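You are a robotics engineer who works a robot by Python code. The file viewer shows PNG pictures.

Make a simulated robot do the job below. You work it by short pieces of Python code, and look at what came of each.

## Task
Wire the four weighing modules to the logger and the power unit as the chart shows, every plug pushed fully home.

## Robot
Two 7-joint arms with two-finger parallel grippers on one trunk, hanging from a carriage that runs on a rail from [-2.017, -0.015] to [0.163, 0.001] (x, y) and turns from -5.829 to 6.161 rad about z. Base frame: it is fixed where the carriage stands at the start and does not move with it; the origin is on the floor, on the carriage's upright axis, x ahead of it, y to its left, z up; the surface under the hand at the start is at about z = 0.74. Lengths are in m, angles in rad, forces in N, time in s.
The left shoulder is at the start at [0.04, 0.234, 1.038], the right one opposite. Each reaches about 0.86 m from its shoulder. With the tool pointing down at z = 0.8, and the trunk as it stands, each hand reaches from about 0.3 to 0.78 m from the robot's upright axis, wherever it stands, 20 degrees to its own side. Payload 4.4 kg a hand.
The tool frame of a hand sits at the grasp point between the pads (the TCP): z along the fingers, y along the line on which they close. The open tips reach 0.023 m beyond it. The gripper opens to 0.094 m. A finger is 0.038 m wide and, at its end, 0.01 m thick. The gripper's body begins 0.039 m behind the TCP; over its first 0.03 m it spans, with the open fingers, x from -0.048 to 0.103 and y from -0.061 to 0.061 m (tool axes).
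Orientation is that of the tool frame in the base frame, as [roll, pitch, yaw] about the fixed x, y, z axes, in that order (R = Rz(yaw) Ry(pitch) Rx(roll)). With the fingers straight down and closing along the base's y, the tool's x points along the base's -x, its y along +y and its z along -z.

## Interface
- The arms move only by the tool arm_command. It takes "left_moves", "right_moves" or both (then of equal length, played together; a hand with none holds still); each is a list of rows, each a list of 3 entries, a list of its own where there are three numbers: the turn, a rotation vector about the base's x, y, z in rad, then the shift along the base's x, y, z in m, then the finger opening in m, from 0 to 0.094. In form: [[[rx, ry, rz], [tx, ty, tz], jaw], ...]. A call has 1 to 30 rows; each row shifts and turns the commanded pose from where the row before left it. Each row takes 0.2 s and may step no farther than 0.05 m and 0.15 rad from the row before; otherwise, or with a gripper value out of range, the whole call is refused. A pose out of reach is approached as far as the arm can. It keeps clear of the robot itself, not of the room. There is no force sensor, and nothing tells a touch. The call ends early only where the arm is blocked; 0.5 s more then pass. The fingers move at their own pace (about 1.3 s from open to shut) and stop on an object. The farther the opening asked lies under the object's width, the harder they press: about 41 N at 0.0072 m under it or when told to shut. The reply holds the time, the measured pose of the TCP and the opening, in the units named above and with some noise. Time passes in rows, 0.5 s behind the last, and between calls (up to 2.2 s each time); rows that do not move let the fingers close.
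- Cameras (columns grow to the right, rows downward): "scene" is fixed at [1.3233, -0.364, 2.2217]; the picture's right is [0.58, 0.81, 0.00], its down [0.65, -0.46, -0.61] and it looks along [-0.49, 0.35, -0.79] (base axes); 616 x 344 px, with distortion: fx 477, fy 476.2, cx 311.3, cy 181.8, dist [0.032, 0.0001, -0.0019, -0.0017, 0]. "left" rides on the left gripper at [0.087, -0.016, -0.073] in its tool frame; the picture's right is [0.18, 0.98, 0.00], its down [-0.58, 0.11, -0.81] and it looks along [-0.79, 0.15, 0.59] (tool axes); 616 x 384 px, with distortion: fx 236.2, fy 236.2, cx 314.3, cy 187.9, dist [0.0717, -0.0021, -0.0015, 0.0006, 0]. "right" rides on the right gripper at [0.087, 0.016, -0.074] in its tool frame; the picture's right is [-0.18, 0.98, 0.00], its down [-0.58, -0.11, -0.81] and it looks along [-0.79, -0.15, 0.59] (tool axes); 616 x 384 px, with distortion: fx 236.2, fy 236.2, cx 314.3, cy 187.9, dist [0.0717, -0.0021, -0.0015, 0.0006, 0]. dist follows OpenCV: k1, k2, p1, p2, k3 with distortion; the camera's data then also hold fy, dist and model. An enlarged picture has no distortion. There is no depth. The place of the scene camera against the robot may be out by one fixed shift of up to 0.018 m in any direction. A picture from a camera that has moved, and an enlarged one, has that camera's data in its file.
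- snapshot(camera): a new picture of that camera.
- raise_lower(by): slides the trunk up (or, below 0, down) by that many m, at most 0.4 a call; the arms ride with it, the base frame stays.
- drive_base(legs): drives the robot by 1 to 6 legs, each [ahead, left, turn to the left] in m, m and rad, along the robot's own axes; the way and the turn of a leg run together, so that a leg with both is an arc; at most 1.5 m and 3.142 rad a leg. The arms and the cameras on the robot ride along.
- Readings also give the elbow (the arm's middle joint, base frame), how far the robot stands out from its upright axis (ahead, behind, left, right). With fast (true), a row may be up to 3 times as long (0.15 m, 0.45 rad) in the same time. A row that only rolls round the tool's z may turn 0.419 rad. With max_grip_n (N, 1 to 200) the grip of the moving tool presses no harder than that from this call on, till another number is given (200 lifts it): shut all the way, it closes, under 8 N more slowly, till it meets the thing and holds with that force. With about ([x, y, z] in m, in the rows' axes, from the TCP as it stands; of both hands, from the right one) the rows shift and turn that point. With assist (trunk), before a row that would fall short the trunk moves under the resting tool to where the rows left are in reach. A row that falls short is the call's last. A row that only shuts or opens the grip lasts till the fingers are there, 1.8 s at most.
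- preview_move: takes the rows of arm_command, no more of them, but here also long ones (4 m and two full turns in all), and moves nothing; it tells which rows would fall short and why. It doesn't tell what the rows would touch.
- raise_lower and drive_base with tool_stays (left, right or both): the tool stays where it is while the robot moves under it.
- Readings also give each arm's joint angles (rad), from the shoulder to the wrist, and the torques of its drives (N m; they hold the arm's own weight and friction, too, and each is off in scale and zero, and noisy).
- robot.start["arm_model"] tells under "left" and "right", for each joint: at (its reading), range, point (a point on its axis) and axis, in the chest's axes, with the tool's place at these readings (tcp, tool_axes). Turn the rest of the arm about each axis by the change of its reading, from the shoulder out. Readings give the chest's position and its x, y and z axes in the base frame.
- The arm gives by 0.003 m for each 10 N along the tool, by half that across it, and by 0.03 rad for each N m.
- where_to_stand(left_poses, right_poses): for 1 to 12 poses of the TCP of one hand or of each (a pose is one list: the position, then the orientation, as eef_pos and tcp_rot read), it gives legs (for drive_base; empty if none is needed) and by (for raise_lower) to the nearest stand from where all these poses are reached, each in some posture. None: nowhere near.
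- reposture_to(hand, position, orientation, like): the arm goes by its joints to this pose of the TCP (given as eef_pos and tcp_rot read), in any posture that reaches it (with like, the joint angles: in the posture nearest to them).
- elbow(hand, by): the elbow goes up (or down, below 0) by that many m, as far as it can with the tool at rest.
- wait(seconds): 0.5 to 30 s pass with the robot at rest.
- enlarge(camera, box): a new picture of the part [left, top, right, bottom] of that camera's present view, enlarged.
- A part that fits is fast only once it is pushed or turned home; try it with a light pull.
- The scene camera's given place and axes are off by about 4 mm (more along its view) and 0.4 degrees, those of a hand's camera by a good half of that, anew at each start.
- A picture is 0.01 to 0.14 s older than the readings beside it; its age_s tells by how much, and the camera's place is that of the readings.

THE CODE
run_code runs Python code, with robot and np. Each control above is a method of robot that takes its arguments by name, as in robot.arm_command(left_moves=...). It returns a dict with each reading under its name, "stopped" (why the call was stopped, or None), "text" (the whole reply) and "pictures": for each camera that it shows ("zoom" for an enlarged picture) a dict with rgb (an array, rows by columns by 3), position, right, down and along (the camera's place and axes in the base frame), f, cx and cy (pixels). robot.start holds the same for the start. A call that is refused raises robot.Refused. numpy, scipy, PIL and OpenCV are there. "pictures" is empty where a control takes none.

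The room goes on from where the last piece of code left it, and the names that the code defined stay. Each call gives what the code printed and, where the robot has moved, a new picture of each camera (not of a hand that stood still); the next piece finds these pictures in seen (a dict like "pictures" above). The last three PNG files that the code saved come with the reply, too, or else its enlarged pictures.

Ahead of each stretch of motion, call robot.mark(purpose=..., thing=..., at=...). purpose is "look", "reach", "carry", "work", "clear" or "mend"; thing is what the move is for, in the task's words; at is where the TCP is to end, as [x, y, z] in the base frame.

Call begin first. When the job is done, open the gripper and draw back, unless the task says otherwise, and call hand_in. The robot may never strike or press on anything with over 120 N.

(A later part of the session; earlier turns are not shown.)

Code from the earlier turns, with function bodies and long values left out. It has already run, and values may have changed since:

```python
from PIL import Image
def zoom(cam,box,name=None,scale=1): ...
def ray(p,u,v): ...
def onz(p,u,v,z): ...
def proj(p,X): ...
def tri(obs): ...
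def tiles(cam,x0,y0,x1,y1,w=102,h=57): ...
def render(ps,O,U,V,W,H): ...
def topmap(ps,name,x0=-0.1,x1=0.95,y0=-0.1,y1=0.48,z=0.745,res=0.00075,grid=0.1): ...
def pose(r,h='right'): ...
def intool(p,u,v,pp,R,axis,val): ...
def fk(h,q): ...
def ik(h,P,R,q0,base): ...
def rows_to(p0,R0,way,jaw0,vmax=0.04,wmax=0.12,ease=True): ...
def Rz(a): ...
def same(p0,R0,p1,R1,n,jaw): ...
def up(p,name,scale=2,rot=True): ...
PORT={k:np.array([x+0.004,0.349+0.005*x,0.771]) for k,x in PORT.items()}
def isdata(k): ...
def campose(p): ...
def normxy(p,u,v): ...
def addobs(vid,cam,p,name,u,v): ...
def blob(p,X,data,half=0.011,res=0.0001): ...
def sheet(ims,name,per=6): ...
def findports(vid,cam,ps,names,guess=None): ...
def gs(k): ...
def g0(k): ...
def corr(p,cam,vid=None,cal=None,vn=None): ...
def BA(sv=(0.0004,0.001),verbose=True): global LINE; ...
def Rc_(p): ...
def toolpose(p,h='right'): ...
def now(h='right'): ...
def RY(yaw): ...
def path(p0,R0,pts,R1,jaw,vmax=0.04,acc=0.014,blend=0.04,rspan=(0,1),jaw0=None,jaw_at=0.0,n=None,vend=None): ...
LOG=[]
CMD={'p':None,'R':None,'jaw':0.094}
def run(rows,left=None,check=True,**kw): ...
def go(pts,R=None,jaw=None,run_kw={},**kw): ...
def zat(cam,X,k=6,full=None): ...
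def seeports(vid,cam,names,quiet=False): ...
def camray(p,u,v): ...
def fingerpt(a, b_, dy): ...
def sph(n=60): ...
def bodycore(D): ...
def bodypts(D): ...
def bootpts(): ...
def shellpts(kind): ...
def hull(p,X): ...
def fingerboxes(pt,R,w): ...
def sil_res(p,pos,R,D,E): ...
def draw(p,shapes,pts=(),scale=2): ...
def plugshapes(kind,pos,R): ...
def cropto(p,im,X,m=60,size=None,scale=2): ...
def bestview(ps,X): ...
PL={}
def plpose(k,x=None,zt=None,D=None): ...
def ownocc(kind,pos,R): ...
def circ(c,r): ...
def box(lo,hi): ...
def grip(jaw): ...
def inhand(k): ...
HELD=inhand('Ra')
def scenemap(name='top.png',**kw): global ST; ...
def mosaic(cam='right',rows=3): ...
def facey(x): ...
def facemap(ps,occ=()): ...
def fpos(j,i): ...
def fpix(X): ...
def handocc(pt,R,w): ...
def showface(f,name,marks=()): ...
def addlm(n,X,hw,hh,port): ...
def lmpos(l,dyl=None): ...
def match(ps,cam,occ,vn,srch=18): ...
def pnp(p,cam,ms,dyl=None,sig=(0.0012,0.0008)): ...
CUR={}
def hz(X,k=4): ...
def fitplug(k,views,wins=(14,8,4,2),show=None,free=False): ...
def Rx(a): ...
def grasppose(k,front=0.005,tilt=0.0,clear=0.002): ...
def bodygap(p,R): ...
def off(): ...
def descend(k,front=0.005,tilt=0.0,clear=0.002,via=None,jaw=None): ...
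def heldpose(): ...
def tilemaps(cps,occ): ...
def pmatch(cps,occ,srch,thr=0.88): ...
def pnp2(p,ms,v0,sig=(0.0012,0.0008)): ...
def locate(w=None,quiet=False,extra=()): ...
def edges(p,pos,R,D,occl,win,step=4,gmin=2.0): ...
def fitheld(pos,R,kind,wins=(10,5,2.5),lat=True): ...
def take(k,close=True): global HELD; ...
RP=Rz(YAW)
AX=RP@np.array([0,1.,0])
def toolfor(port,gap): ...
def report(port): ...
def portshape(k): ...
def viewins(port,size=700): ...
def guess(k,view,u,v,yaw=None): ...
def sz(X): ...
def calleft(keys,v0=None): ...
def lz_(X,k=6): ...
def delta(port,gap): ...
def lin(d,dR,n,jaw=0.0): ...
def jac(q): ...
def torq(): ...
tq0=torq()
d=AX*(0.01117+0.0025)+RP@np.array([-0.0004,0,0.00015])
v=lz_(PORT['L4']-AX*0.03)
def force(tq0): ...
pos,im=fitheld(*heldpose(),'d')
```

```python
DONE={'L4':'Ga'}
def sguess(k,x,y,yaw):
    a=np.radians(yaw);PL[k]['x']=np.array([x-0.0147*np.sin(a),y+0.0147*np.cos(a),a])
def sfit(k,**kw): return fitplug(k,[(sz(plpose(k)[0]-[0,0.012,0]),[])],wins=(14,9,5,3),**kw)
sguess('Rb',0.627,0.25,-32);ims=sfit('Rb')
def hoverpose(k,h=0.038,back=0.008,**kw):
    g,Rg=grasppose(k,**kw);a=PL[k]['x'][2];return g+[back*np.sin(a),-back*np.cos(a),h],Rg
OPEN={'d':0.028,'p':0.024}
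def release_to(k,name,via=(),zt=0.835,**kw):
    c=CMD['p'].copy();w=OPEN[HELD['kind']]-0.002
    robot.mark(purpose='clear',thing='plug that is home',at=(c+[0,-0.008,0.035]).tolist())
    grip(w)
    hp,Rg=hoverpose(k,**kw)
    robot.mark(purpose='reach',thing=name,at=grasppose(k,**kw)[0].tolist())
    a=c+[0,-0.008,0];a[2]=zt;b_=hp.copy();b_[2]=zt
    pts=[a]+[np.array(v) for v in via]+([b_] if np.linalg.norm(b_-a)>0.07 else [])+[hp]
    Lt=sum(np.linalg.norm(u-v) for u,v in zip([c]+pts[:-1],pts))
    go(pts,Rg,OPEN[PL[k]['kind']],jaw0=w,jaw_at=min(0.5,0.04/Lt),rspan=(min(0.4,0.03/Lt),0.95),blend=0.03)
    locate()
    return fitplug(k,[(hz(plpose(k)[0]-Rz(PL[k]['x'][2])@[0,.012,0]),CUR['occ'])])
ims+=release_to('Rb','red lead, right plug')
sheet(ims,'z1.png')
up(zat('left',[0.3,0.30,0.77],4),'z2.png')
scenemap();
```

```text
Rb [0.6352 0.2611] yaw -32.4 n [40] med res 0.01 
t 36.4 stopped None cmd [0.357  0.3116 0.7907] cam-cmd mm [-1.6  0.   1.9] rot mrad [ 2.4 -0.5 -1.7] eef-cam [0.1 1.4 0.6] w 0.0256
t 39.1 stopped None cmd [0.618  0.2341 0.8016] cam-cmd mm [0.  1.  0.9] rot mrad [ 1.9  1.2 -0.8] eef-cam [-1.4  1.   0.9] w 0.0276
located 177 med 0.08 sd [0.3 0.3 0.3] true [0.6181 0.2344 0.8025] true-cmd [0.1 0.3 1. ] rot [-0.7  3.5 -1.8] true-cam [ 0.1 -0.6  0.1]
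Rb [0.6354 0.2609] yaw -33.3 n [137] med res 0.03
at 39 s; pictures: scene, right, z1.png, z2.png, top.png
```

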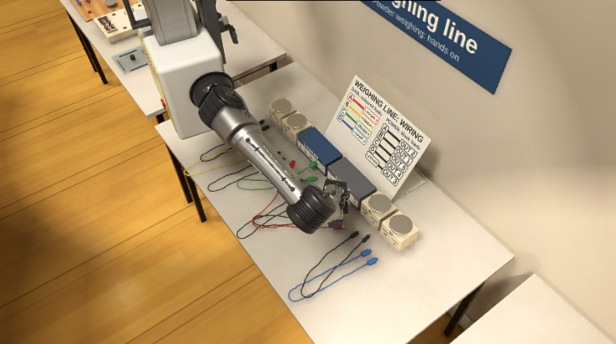

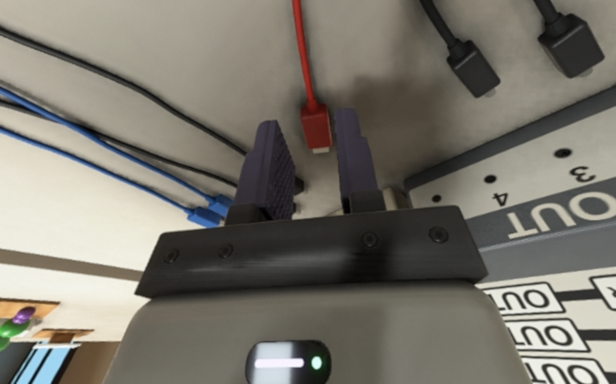

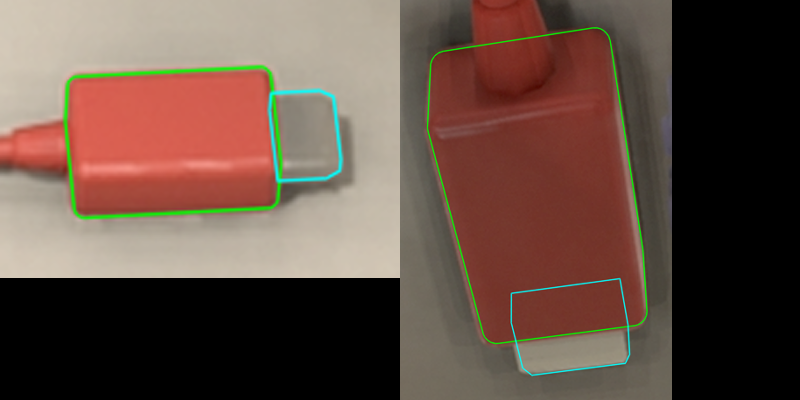

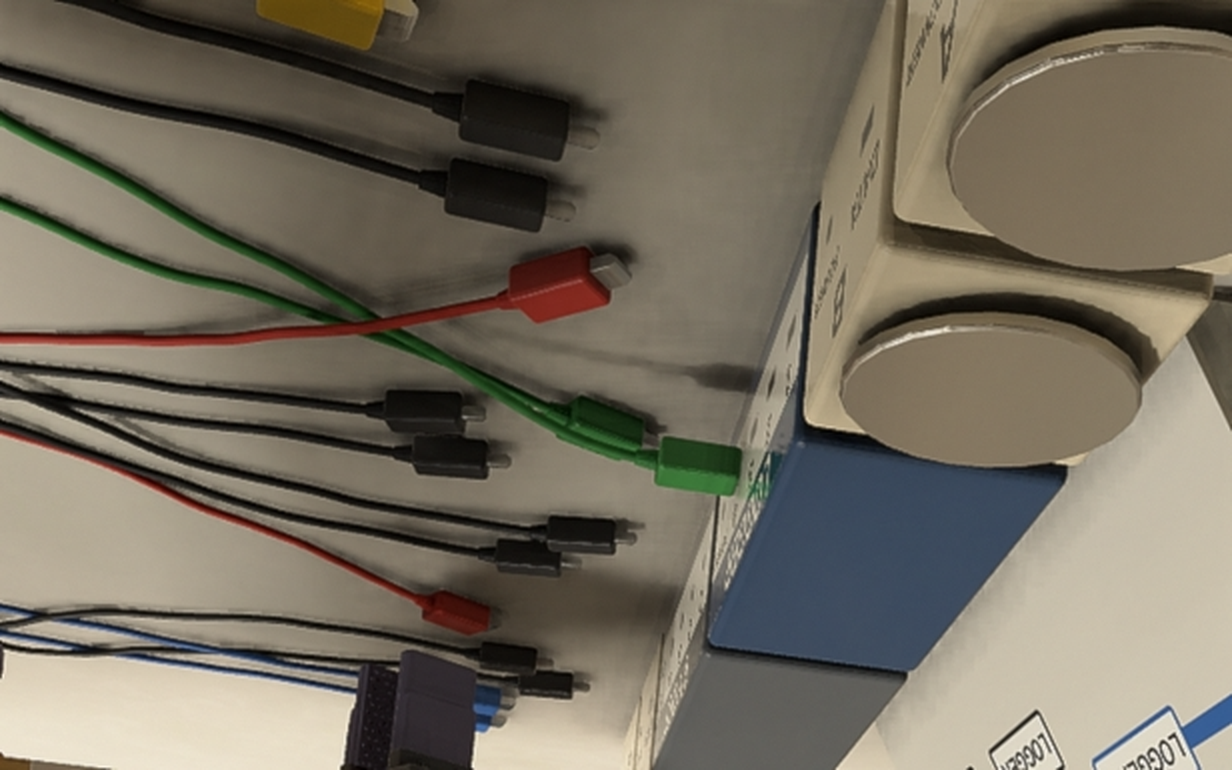

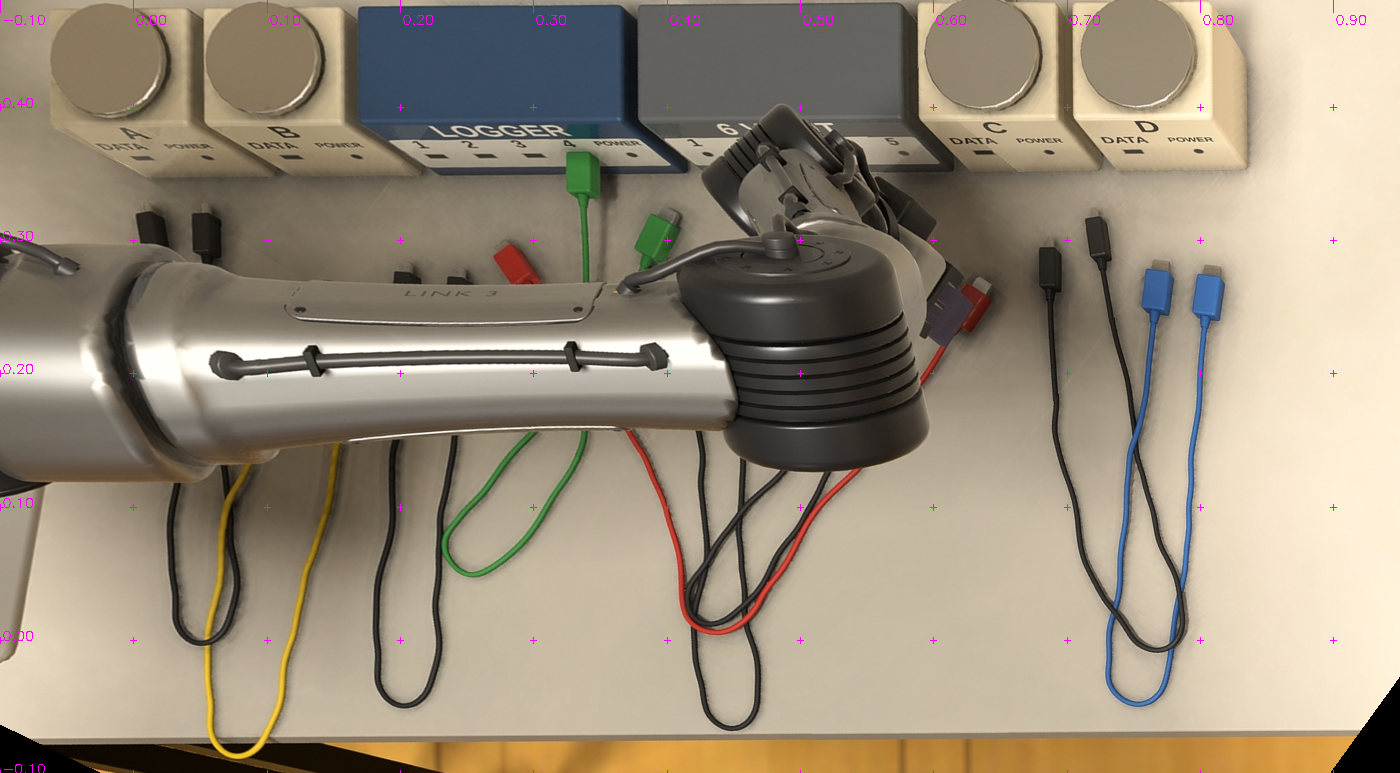

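```python
def carry(port,name,via,gap=0.0135,**kw):
    global tq0
    pi_,Ri=toolfor(port,gap)
    robot.mark(purpose='carry',thing=name,at=toolfor(port,0)[0].tolist())
    o=np.array([0,-0.001,-0.0005]);c=CMD['p'].copy()
    pts=[np.array(v,float) for v in via]+[pi_+o-AX*0.028+[0,0,0.003],pi_+o]
    Lt=sum(np.linalg.norm(u-v) for u,v in zip([c]+pts[:-1],pts))
    a=dict(vmax=0.035,acc=0.012,vend=0.005,blend=0.06,rspan=(min(0.3,0.02/Lt),1-0.025/Lt));a.update(kw)
    go(pts,Ri,**a);locate();tq0=torq();report(port)
    pos,im=fitheld(*heldpose(),HELD['kind'],lat=HELD['kind']=='d')
    return [im,viewins(port)]
descend('Rb')
im0=take('Rb')
c=CMD['p'].copy()
ims=carry('L3','red lead, plug for logger port 3',[c+[0,0,0.07],(0.47,0.215,0.865),(0.305,0.205,0.85),(0.318,0.25,0.805)])
sheet([im0,ims[1]],'z1.png')
up(zat('left',[0.3,0.28,0.77],4),'z2.png')
scenemap();
```

```text
gap (array([ 79.5,  61.8, 116.9,  59.3]), array([0.803, 0.803, 0.803, 0.803]))
t 40.5 stopped None cmd [0.6222 0.2405 0.7626] cam-cmd mm [-2.6  0.7  0.4] rot mrad [1.3 1.3 5.7] eef-cam [1.7 1.1 1.4] w 0.0276
t 41.3 stopped None cmd [0.6222 0.2405 0.7626] cam-cmd mm [-0.4  0.1  1.2] rot mrad [ 0.9  1.1 -0.5] eef-cam [-0.5  1.7  0.6] w 0.0167
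located 75 med 0.07 sd [0.15 0.35 0.18] true [0.6218 0.2399 0.7641] true-cmd [-0.5 -0.6  1.5] rot [ 0.8  1.2 -0.6] true-cam [-0.1 -0.8  0.3]
fit held: n 161 res 0.07 shift (across, along) mm [-0.09  0.26]
held [-25.34   0.19  19.44]
t 45.4 stopped None cmd [0.3209 0.3095 0.7903] cam-cmd mm [-0.7  2.1  0.3] rot mrad [0.1 3.1 0.6] eef-cam [-0.5  0.9  0.9] w 0.0167
located 433 med 0.11 sd [0.08 0.08 0.12] true [0.3212 0.3115 0.7905] true-cmd [0.3 1.9 0.2] rot [-1.9  0.2  1.6] true-cam [ 1.1 -0.2 -0. ]
L3 tip across 0.29 up -0.33 | body gap 12.59 mm | pitch roll yaw deg [-0.11  0.01  0.09]
fit held: n 163 res 0.06 shift (across, along) mm [-0.01  0.02]
at 45 s; pictures: scene, right, z1.png, z2.png, top.png
```

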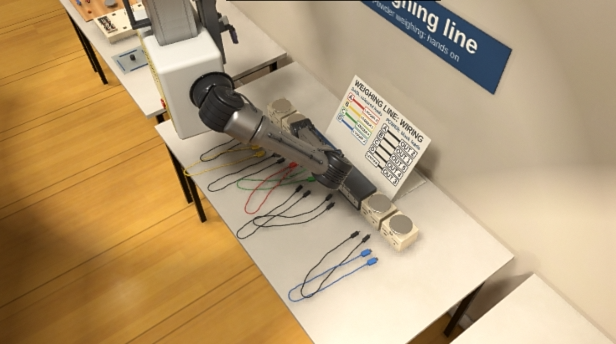

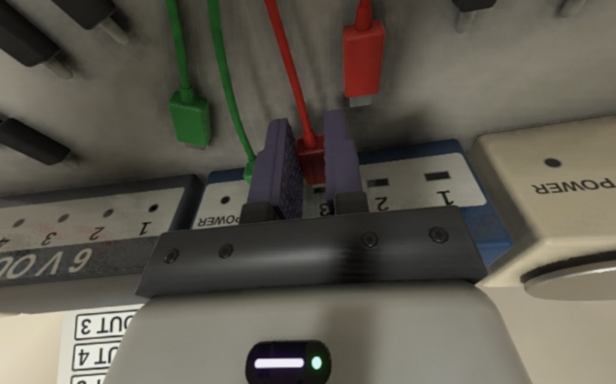

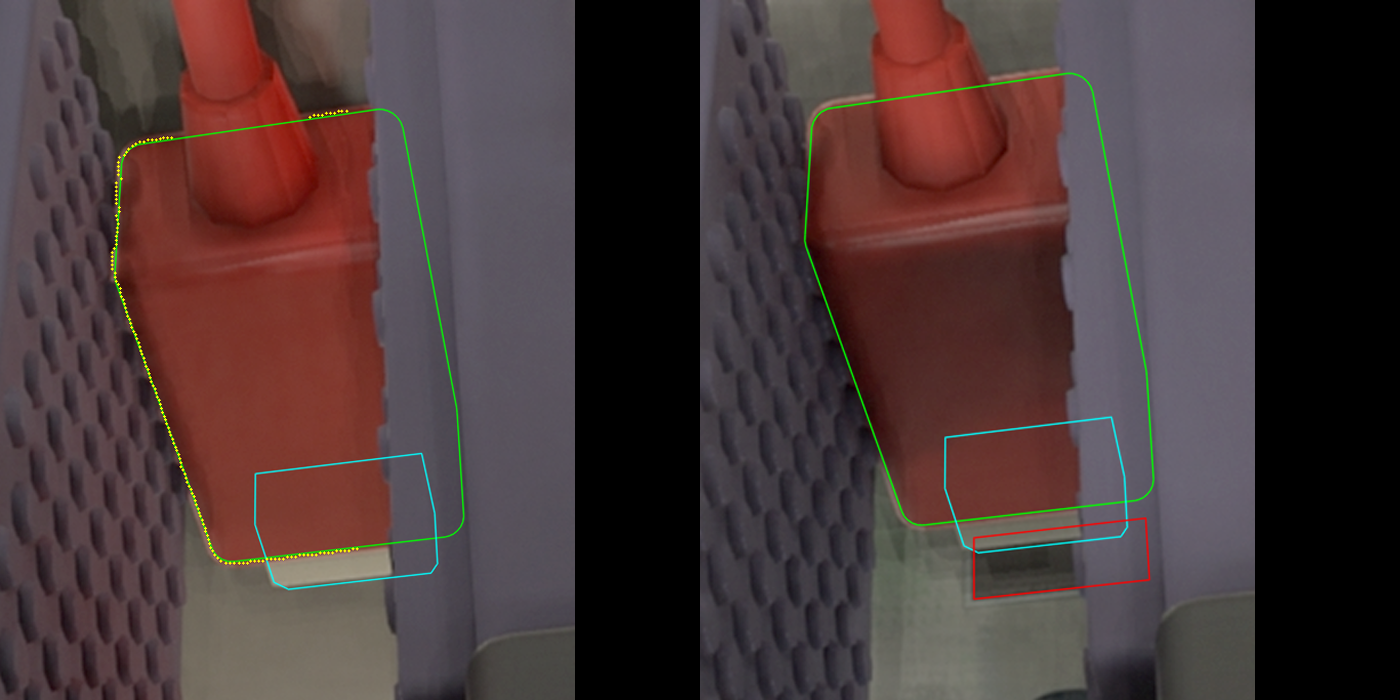

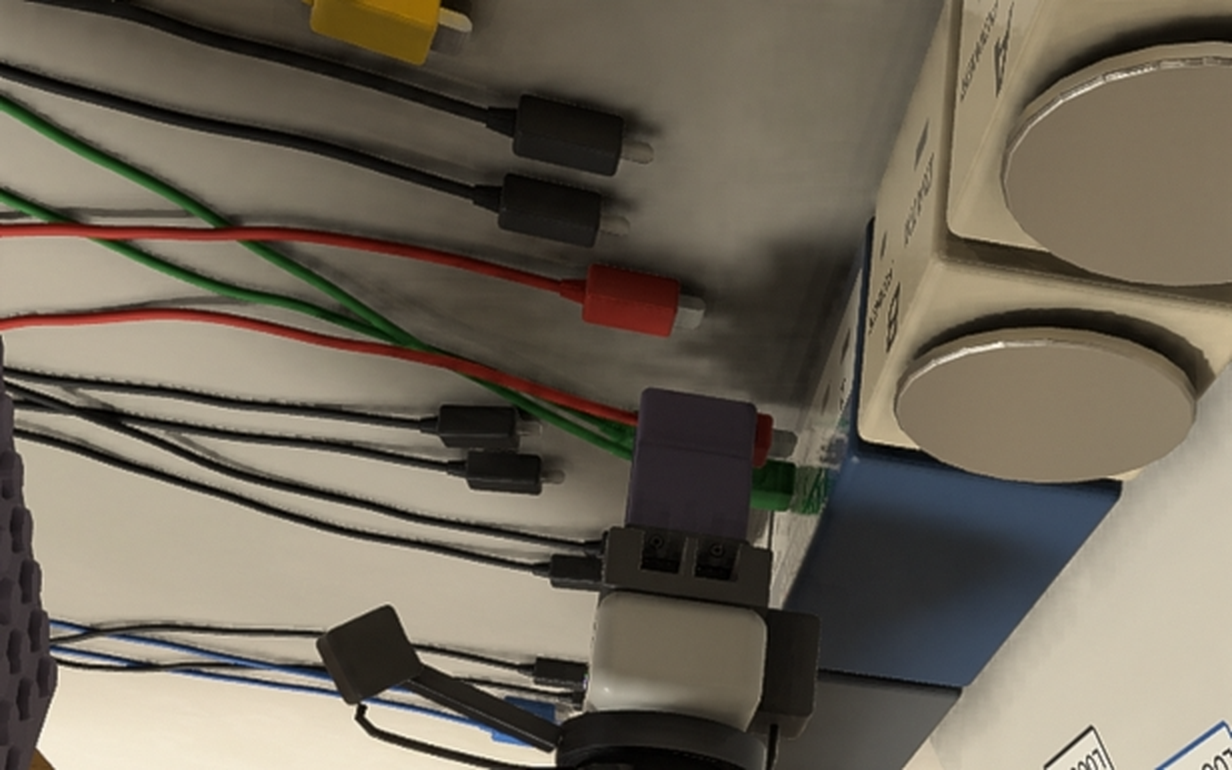

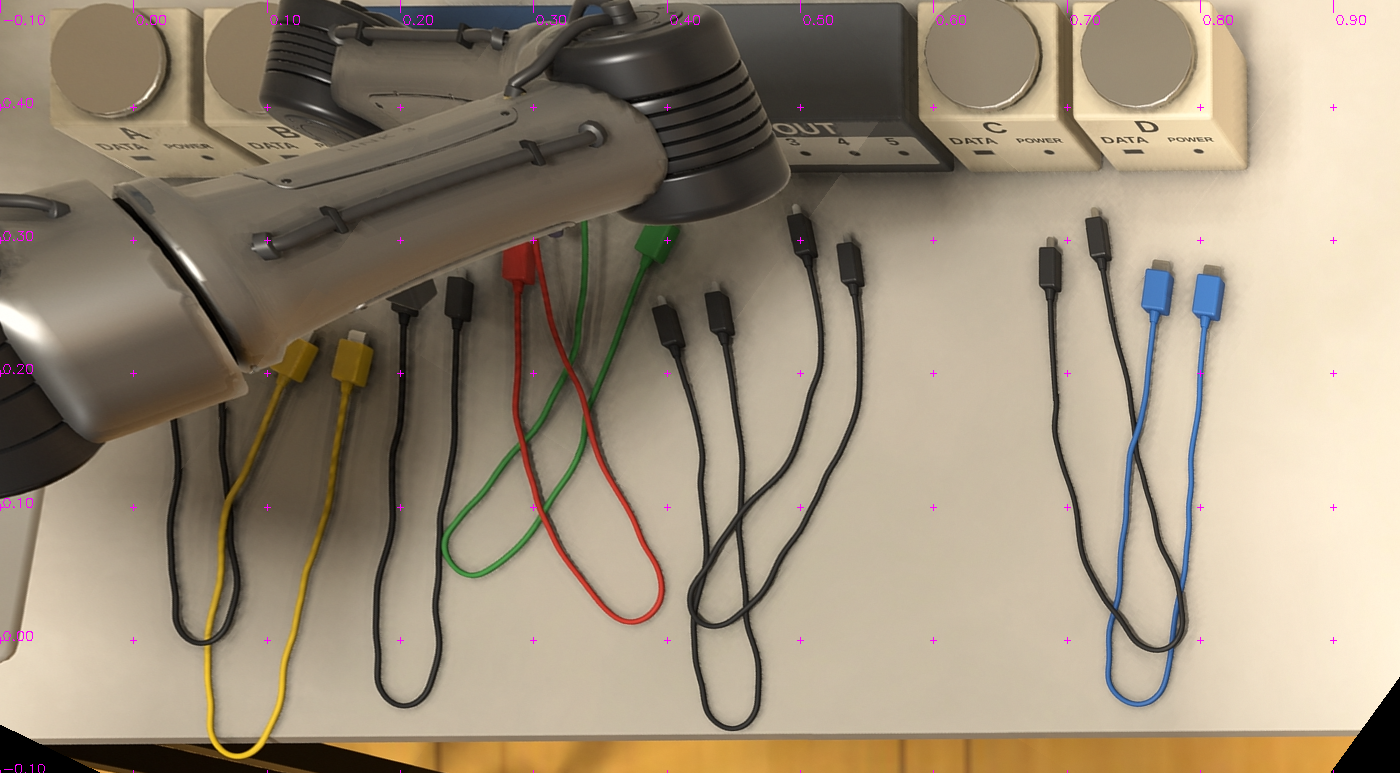

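```python
def gapof(port): return -(RP.T@(heldpose()[0]-PORT[port]))[1]
def insert(port,name,over=0.011,pull=0.004):
    robot.mark(purpose='work',thing=name,at=toolfor(port,-0.0008)[0].tolist())
    e=report(port);g0=gapof(port);fix=RP@np.array([-e[0],0,-e[2]-0.0002])
    d1=g0-0.0015
    rows=lin(fix+AX*d1*0.25,np.eye(3),1)+lin(AX*d1*0.75,np.eye(3),3)
    run(rows,check=False);locate(quiet=True);report(port);force(tq0)
    if gapof(port)>0.0075: print('NOT ENTERED');return False
    d2=0.0015+0.0008+over
    run(lin(AX*d2,Rx(0.008),4),check=False);locate(quiet=True);report(port);F=force(tq0);g1=gapof(port)
    pos,im=fitheld(*heldpose(),HELD['kind'],lat=False);slip=(RP.T@(pos-heldpose()[0]))[1]
    CUR['im']=im
    if g1-slip>0.0001: print('NOT HOME');return False
    run(lin(-AX*(over+pull),Rx(-0.008),3),check=False);locate(quiet=True);report(port);force(tq0)
    ok=abs(gapof(port)-g1)<0.0004;print('HOLDS' if ok else 'MOVED')
    if ok: DONE[port]=HELD['k']
    return ok
ok=insert('L3','red plug into logger port 3')
sheet([CUR['im']],'z1.png')
up(zat('left',PORT['L3']-AX*0.015,6),'z2.png')
```

```text
L3 tip across 0.29 up -0.33 | body gap 12.59 mm | pitch roll yaw deg [-0.11  0.01  0.09]
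t 46.5 stopped None cmd [0.3205 0.3206 0.7904] cam-cmd mm [-0.2 -1.1 -0.2] rot mrad [-6.8  3.2 -1.2] eef-cam [-0.7 -0.7  1.1] w 0.0167
L3 tip across -0.30 up -0.86 | body gap 5.30 mm | pitch roll yaw deg [-0.55  0.01  0.02]
force on plug N [-0.2  6.7 -2.6]
t 47.6 stopped None cmd [0.3204 0.3339 0.7904] cam-cmd mm [ 0.3 -9.9 -0.5] rot mrad [-16.5   1.6   3.7] eef-cam [-0.2  1.8  1.8] w 0.0167
L3 tip across -0.10 up -0.97 | body gap -1.18 mm | pitch roll yaw deg [-0.64 -0.01  0.13]
force on plug N [-2.2 17.7 -7.6]
fit held: n 160 res 0.05 shift (across, along) mm [-0.    0.01]
t 48.5 stopped None cmd [0.3205 0.3189 0.7904] cam-cmd mm [-0.1  6.3 -0. ] rot mrad [ 3.3  1.  -2.2] eef-cam [-0.1  0.4  1.1] w 0.0167
L3 tip across -0.07 up -0.81 | body gap -1.15 mm | pitch roll yaw deg [-0.02 -0.14 -0.14]
force on plug N [-1.2 -6.4  2.6]
HOLDS
at 48 s; pictures: scene, right, z1.png, z2.png
```

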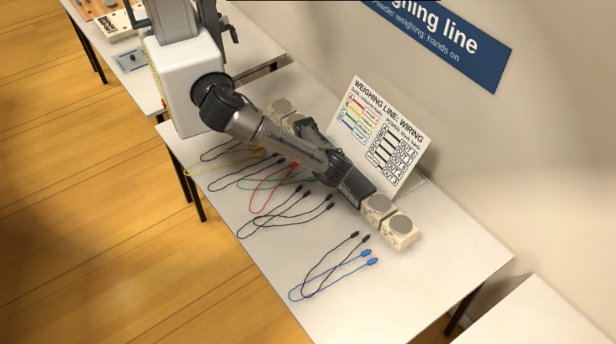

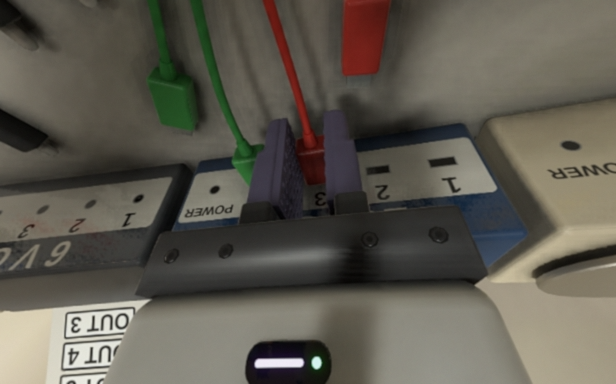

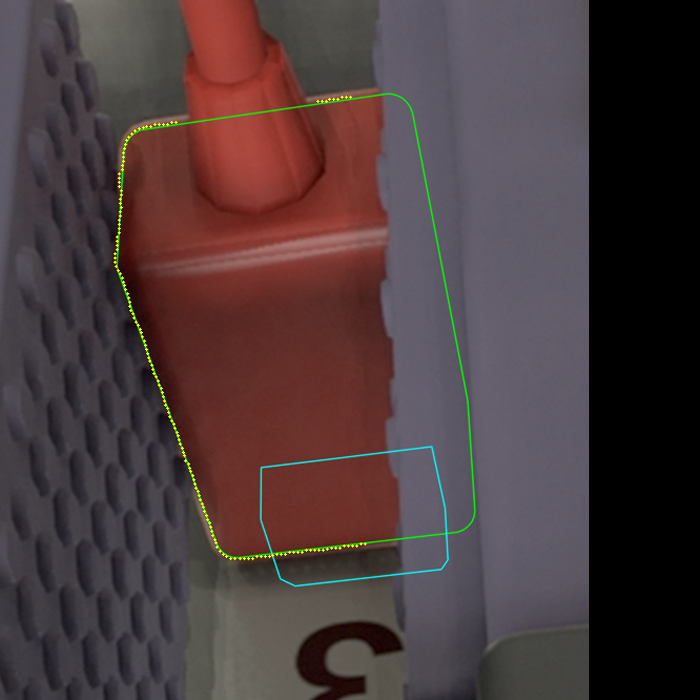

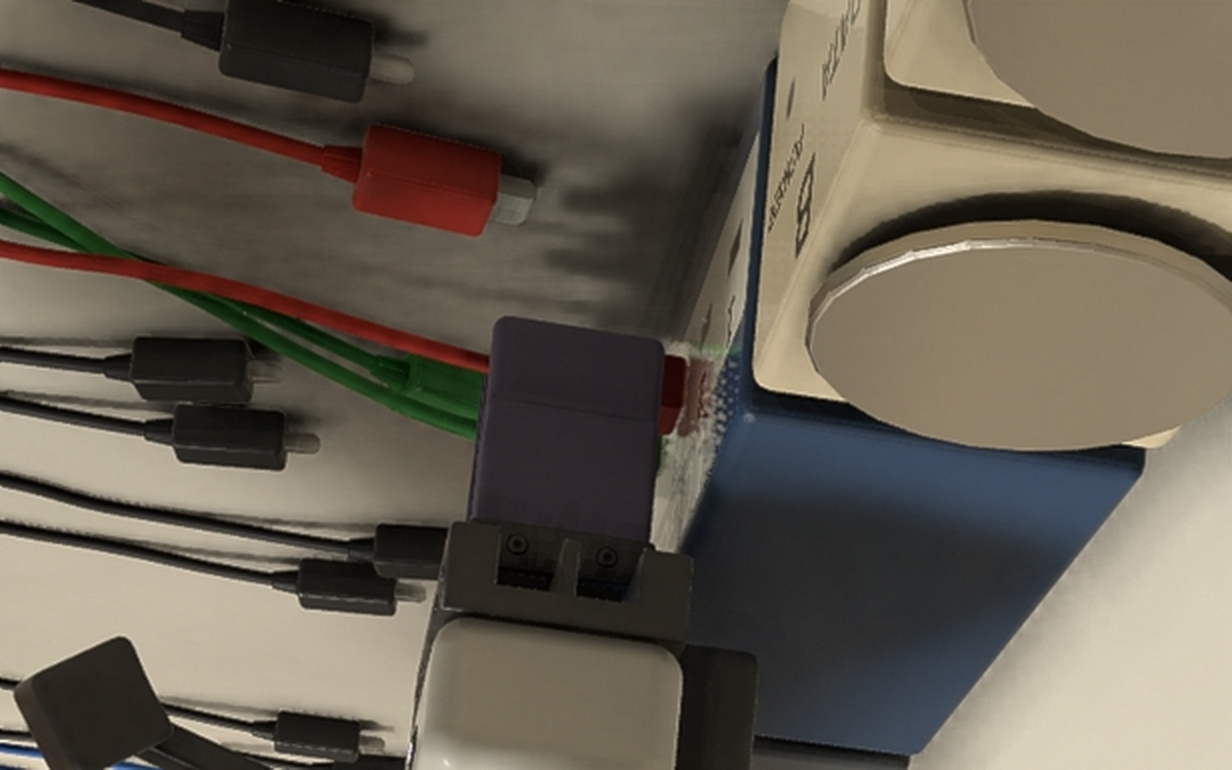

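```python
ims=sfit('K4a')
ims+=release_to('K4a','black lead for module C, left plug')
sheet(ims,'z1.png')
```

```text
K4a [0.6885 0.2917] yaw 0.2 n [35] med res 0.05 
t 49.4 stopped None cmd [0.3205 0.3189 0.7904] cam-cmd mm [-1.   1.6  0.5] rot mrad [ 5.1  0.1 -3.1] eef-cam [-0.3  2.5  1.5] w 0.0258
t 52.6 stopped None cmd [0.6885 0.2597 0.8016] cam-cmd mm [-0.5  0.9  0.7] rot mrad [-0.6  0.5  1.5] eef-cam [ 1.2 -0.2  2.3] w 0.0246
located 205 med 0.07 sd [0.19 0.2  0.18] true [0.6887 0.26   0.8024] true-cmd [0.1 0.3 0.8] rot [-0.6  1.4  0.5] true-cam [ 0.6 -0.6  0.1]
K4a [0.6886 0.2915] yaw -0.9 n [120] med res 0.08
at 53 s; pictures: scene, right, z1.png
```

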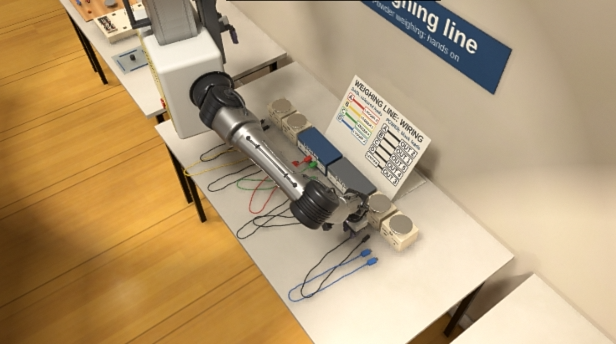

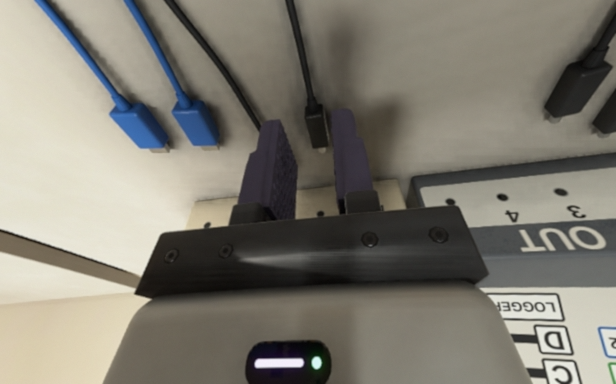

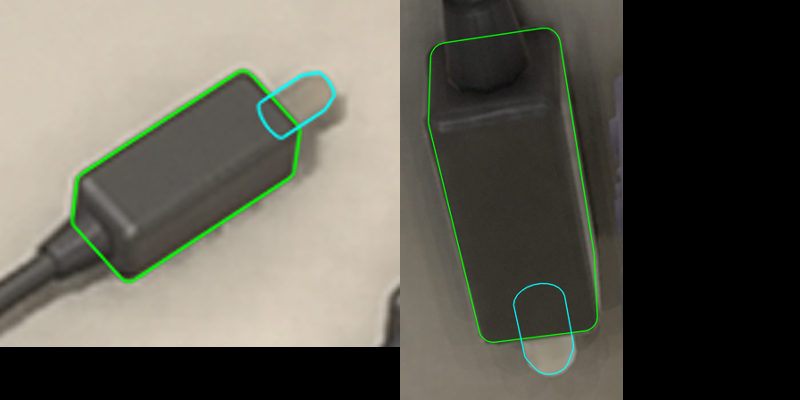

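```python
descend('K4a')
im0=take('K4a')
c=CMD['p'].copy()
ims=carry('O5','black lead for module C, plug for OUT 5',[c+[0,0,0.04],(0.597,0.262,0.80)],blend=0.035,vmax=0.03)
sheet([im0,ims[1]],'z1.png')
```

```text
gap (array([36.7, 35.9, 58.5, 56.1]), array([0.803, 0.803, 0.803, 0.803]))
t 53.9 stopped None cmd [0.6882 0.2673 0.7627] cam-cmd mm [-2.1  1.   0.9] rot mrad [-1.7  1.5  5.1] eef-cam [0.3 0.2 1.5] w 0.0246
t 54.7 stopped None cmd [0.6882 0.2673 0.7627] cam-cmd mm [-1.7 -0.7  1.1] rot mrad [0.4 1.4 2.2] eef-cam [1.1 2.  1.2] w 0.012
located 89 med 0.10 sd [0.27 0.36 0.19] true [0.6877 0.2664 0.7636] true-cmd [-0.5 -0.9  0.9] rot [0.3 0.9 2. ] true-cam [ 1.2 -0.2 -0.2]
fit held: n 121 res 0.11 shift (across, along) mm [-0.    0.17]
held [-25.32   0.1   18.95]
t 57.1 stopped None cmd [0.5923 0.3114 0.7897] cam-cmd mm [-1.4  2.1  0.2] rot mrad [-1.2  1.   4.7] eef-cam [-0.3  1.5  2. ] w 0.0118
located 378 med 0.06 sd [0.07 0.06 0.09] true [0.5912 0.3134 0.7906] true-cmd [-1.2  2.1  0.8] rot [-1.4 -0.7  5.3] true-cam [0.3 0.  0.7]
O5 tip across -1.31 up 0.28 | body gap 12.46 mm | pitch roll yaw deg [-0.08 -0.04  0.3 ]
fit held: n 119 res 0.08 shift (across, along) mm [-0.   0.1]
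at 57 s; pictures: scene, right, z1.png
```

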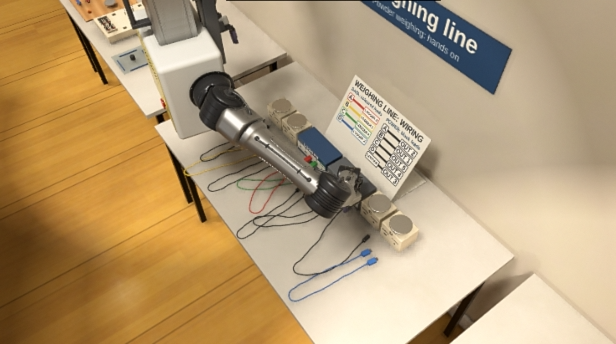

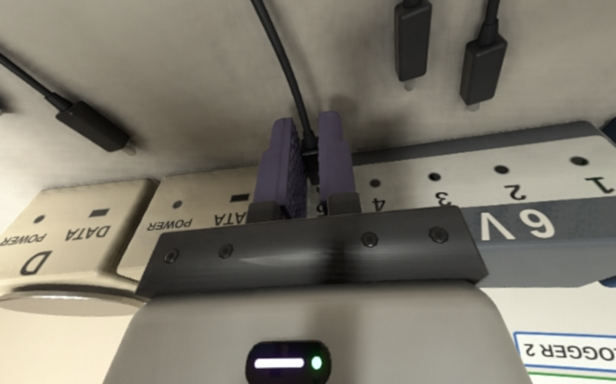

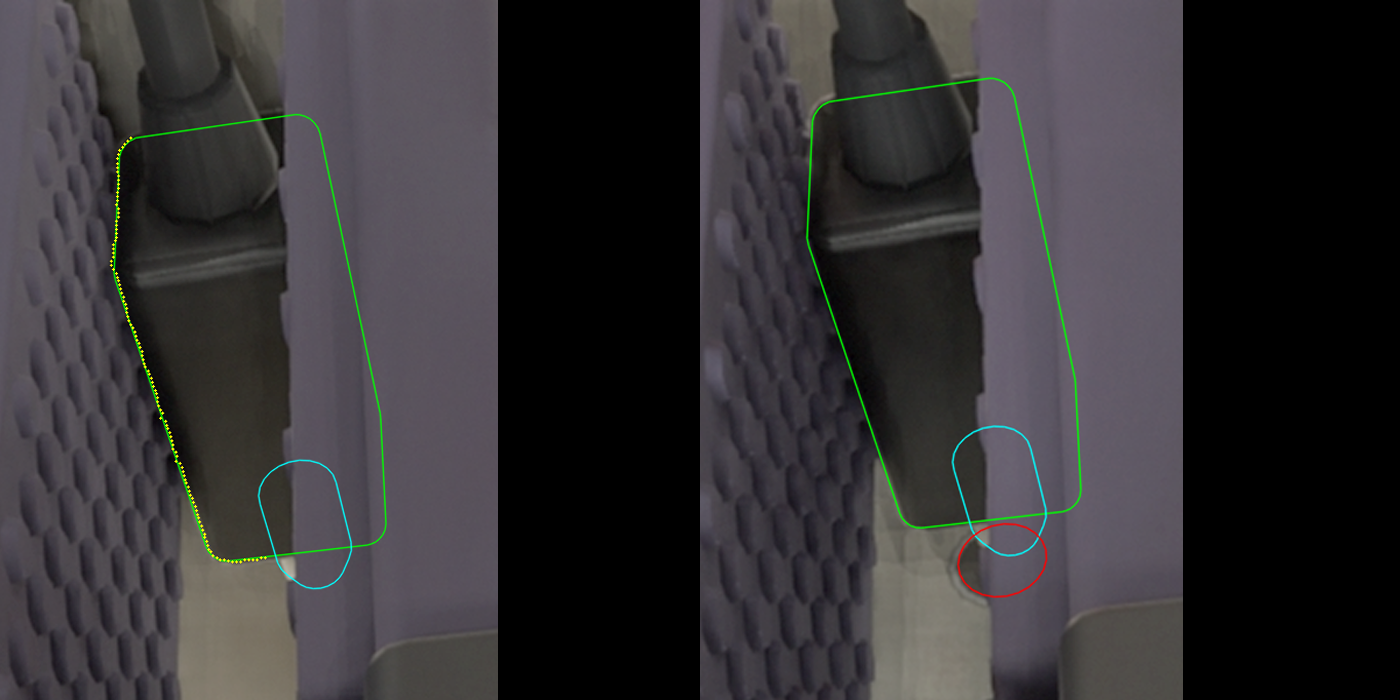

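```python
def insert(port,name,over=0.011,pull=0.0028,upt=-0.0004):
    robot.mark(purpose='work',thing=name,at=toolfor(port,-0.0008)[0].tolist())
    e=report(port);g0=gapof(port);fix=RP@np.array([-e[0],0,upt-e[2]])
    d1=g0-0.0015;a=max(0.0005,g0-0.009-0.0015)
    rows=lin(fix+AX*a,np.eye(3),1)+lin(AX*0.002,np.eye(3),1)+lin(AX*(d1-a-0.002),np.eye(3),2)
    run(rows,check=False);locate(quiet=True);report(port);force(tq0)
    if gapof(port)>0.0072: print('NOT ENTERED');return False
    return home(port,over,pull)
def home(port,over=0.011,pull=0.0028,d2=None):
    d2=0.0015+0.0008+over if d2 is None else d2
    run(lin(AX*d2,Rx(0.008),4),check=False);locate(quiet=True);report(port);F=force(tq0);g1=gapof(port)
    pos,im=fitheld(*heldpose(),HELD['kind'],lat=False);slip=(RP.T@(pos-heldpose()[0]))[1]
    CUR['im']=im
    if g1-slip>-0.0003: print('NOT HOME');return False
    run(lin(-AX*(over+pull),Rx(-0.008),3),check=False);locate(quiet=True);report(port);force(tq0)
    ok=abs(gapof(port)-g1)<0.0004;print('HOLDS' if ok else 'MOVED')
    if ok: DONE[port]=HELD['k']
    return ok
ok=insert('O5','black plug into OUT 5')
sheet([CUR['im'],viewins('O5')],'z1.png')
up(zat('left',PORT['O5']-AX*0.015,6),'z2.png')
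scenemap();
```

```text
O5 tip across -1.31 up 0.28 | body gap 12.46 mm | pitch roll yaw deg [-0.08 -0.04  0.3 ]
t 58.2 stopped None cmd [0.5935 0.3223 0.7891] cam-cmd mm [-1.7 -2.3  0.6] rot mrad [-5.5 -2.4  1.6] eef-cam [0.4 0.7 0.8] w 0.0118
O5 tip across 0.35 up -0.42 | body gap 5.79 mm | pitch roll yaw deg [-0.32 -0.07  0.15]
force on plug N [-1.2  6.5 -2.5]
t 59.4 stopped None cmd [0.5935 0.3356 0.7891] cam-cmd mm [ 0.1 -8.4  0.1] rot mrad [-12.8   1.    1.9] eef-cam [-2.1  0.4  0.8] w 0.0118
O5 tip across 0.34 up -0.48 | body gap -0.87 mm | pitch roll yaw deg [-0.31  0.07  0.12]
force on plug N [  1.   21.2 -12. ]
fit held: n 120 res 0.12 shift (across, along) mm [-0.    0.12]
t 60.3 stopped None cmd [0.5935 0.3218 0.7891] cam-cmd mm [-1.   4.6  0.9] rot mrad [ 3.4 -0.9 -1. ] eef-cam [-1.2  0.9 -0.1] w 0.0118
O5 tip across 0.32 up -0.37 | body gap -0.85 mm | pitch roll yaw deg [ 0.15  0.07 -0.03]
force on plug N [-2.9 -3.9  2.3]
HOLDS
at 60 s; pictures: scene, right, z1.png, z2.png, top.png
```

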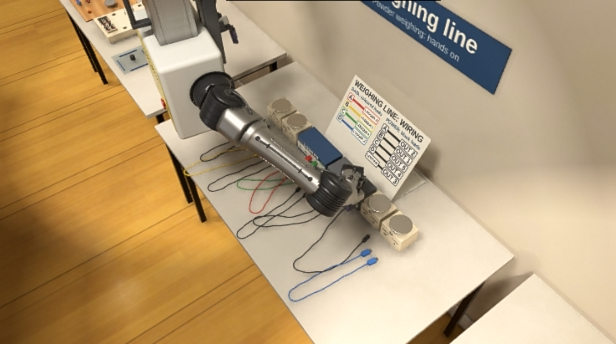

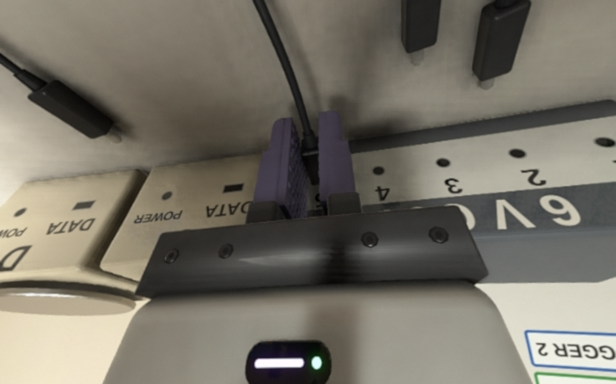

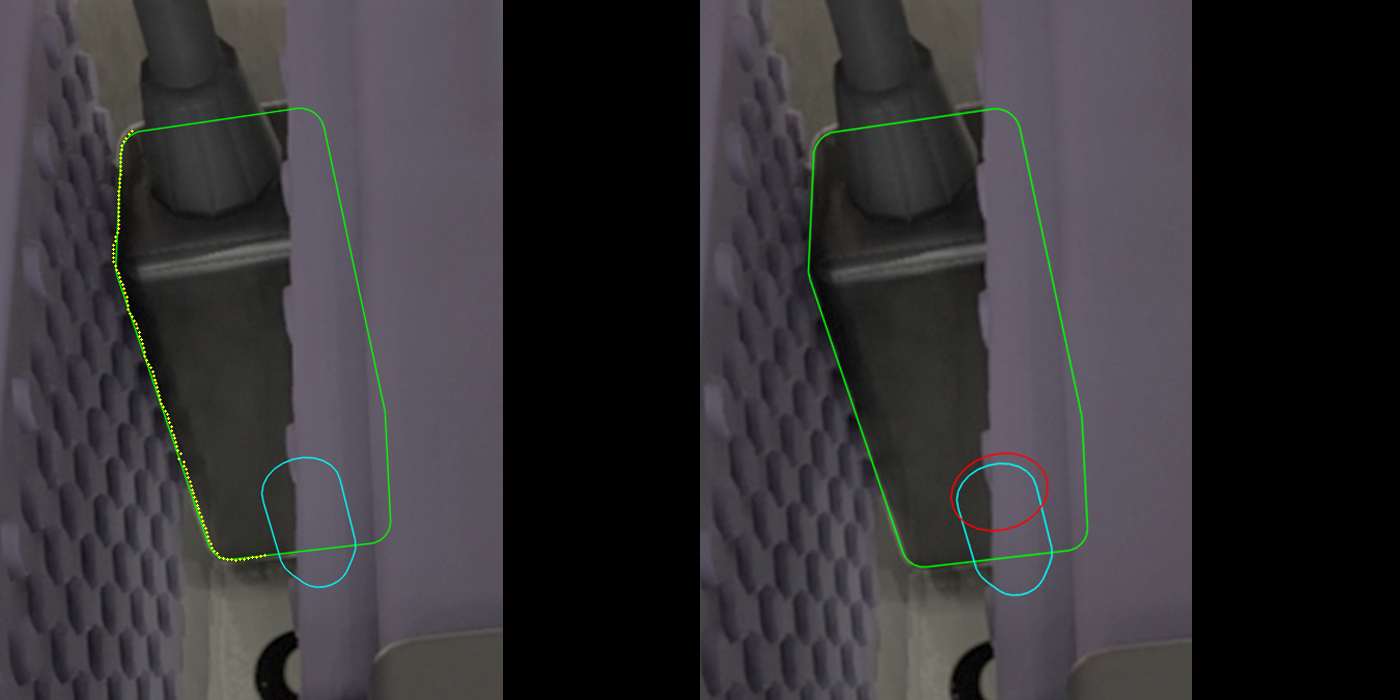

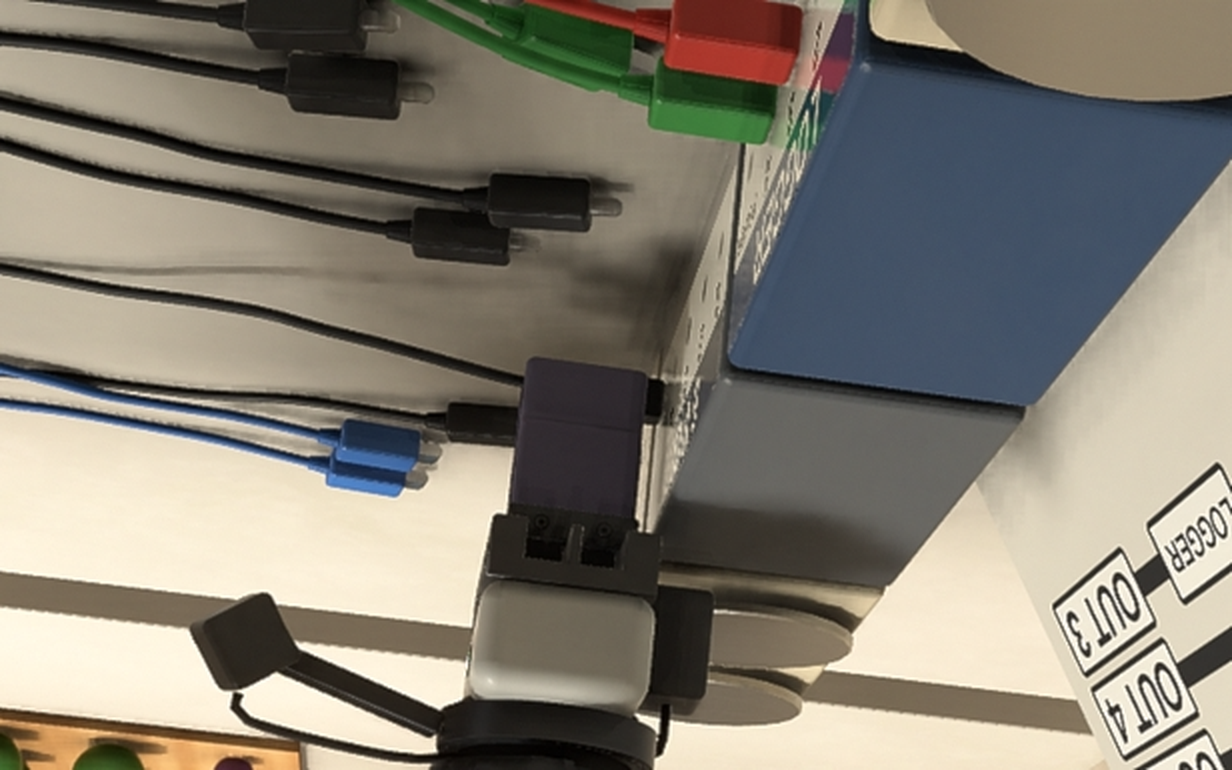

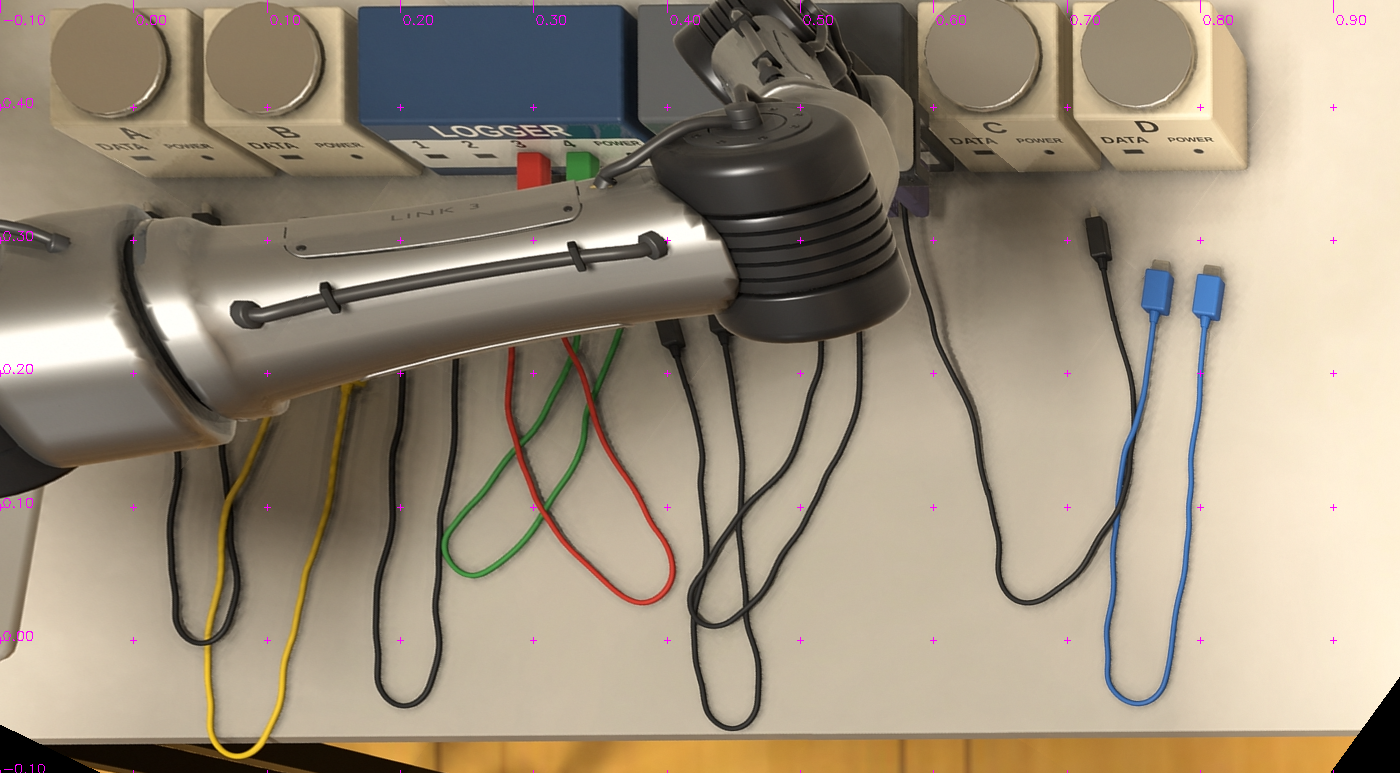

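```python
ims=sfit('K4b')
ims+=release_to('K4b','black lead for module C, right plug')
descend('K4b')
im0=take('K4b')
c=CMD['p'].copy()
im2=carry('Cp','black lead, plug for module C power',[c+[0,-0.002,0.03]],blend=0.015,vmax=0.02,acc=0.008)
sheet([im0,im2[1]],'z1.png');sheet(ims,'z2.png')
```

```text
K4b [0.7223 0.3143] yaw 9.1 n [34] med res 0.07 
t 61.2 stopped None cmd [0.5935 0.3218 0.7891] cam-cmd mm [-2.1  2.4  0.8] rot mrad [-2.2  5.5 -2.6] eef-cam [-1.   0.5  1.1] w 0.0217
t 63.2 stopped None cmd [0.7274 0.2827 0.8016] cam-cmd mm [-1.1  2.2 -1.1] rot mrad [-2.1 -1.6  2.4] eef-cam [-1.8 -0.1  1.7] w 0.0235
located 199 med 0.08 sd [0.21 0.09 0.14] true [0.7255 0.2843 0.8004] true-cmd [-1.9  1.6 -1.2] rot [-2.   0.2  2.1] true-cam [-0.8 -0.6 -0. ]
K4b [0.7221 0.3142] yaw 9.2 n [129] med res 0.06 
gap (array([11.7, 16.6, 26.9, 42.8]), array([0.803, 0.803, 0.803, 0.803]))
t 64.4 stopped None cmd [0.7279 0.289  0.7647] cam-cmd mm [-3.2  2.2  0.2] rot mrad [-1.2 -0.1  0.3] eef-cam [ 0.9  0.1 -0.3] w 0.0235
t 65.2 stopped None cmd [0.7279 0.289  0.7647] cam-cmd mm [-2.8  1.9  0.2] rot mrad [-1.2 -0.3  0.2] eef-cam [ 1.   0.1 -0.3] w 0.0117
located 78 med 0.09 sd [0.27 0.38 0.24] true [0.7261 0.2883 0.764 ] true-cmd [-1.8 -0.7 -0.7] rot [-1.   6.4 -4.7] true-cam [ 1.  -2.6 -0.9]
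fit held: n 71 res 0.10 shift (across, along) mm [-0.   -1.63]
held [-24.59   0.1   19.27]
t 66.9 stopped None cmd [0.6994 0.3128 0.7901] cam-cmd mm [-1.5  1.4  0.3] rot mrad [-3.4  1.1  7.1] eef-cam [-0.3  0.6  0.8] w 0.0117
located 156 med 0.08 sd [0.12 0.08 0.11] true [0.6979 0.3139 0.7905] true-cmd [-1.5  1.   0.4] rot [-3.2  2.9  5.4] true-cam [ 0.1 -0.4  0.1]
Cp tip across -1.69 up -0.19 | body gap 13.51 mm | pitch roll yaw deg [-0.18  0.17  0.31]
fit held: n 121 res 0.18 shift (across, along) mm [-0.   -0.09]
at 67 s; pictures: scene, right, z1.png, z2.png
```

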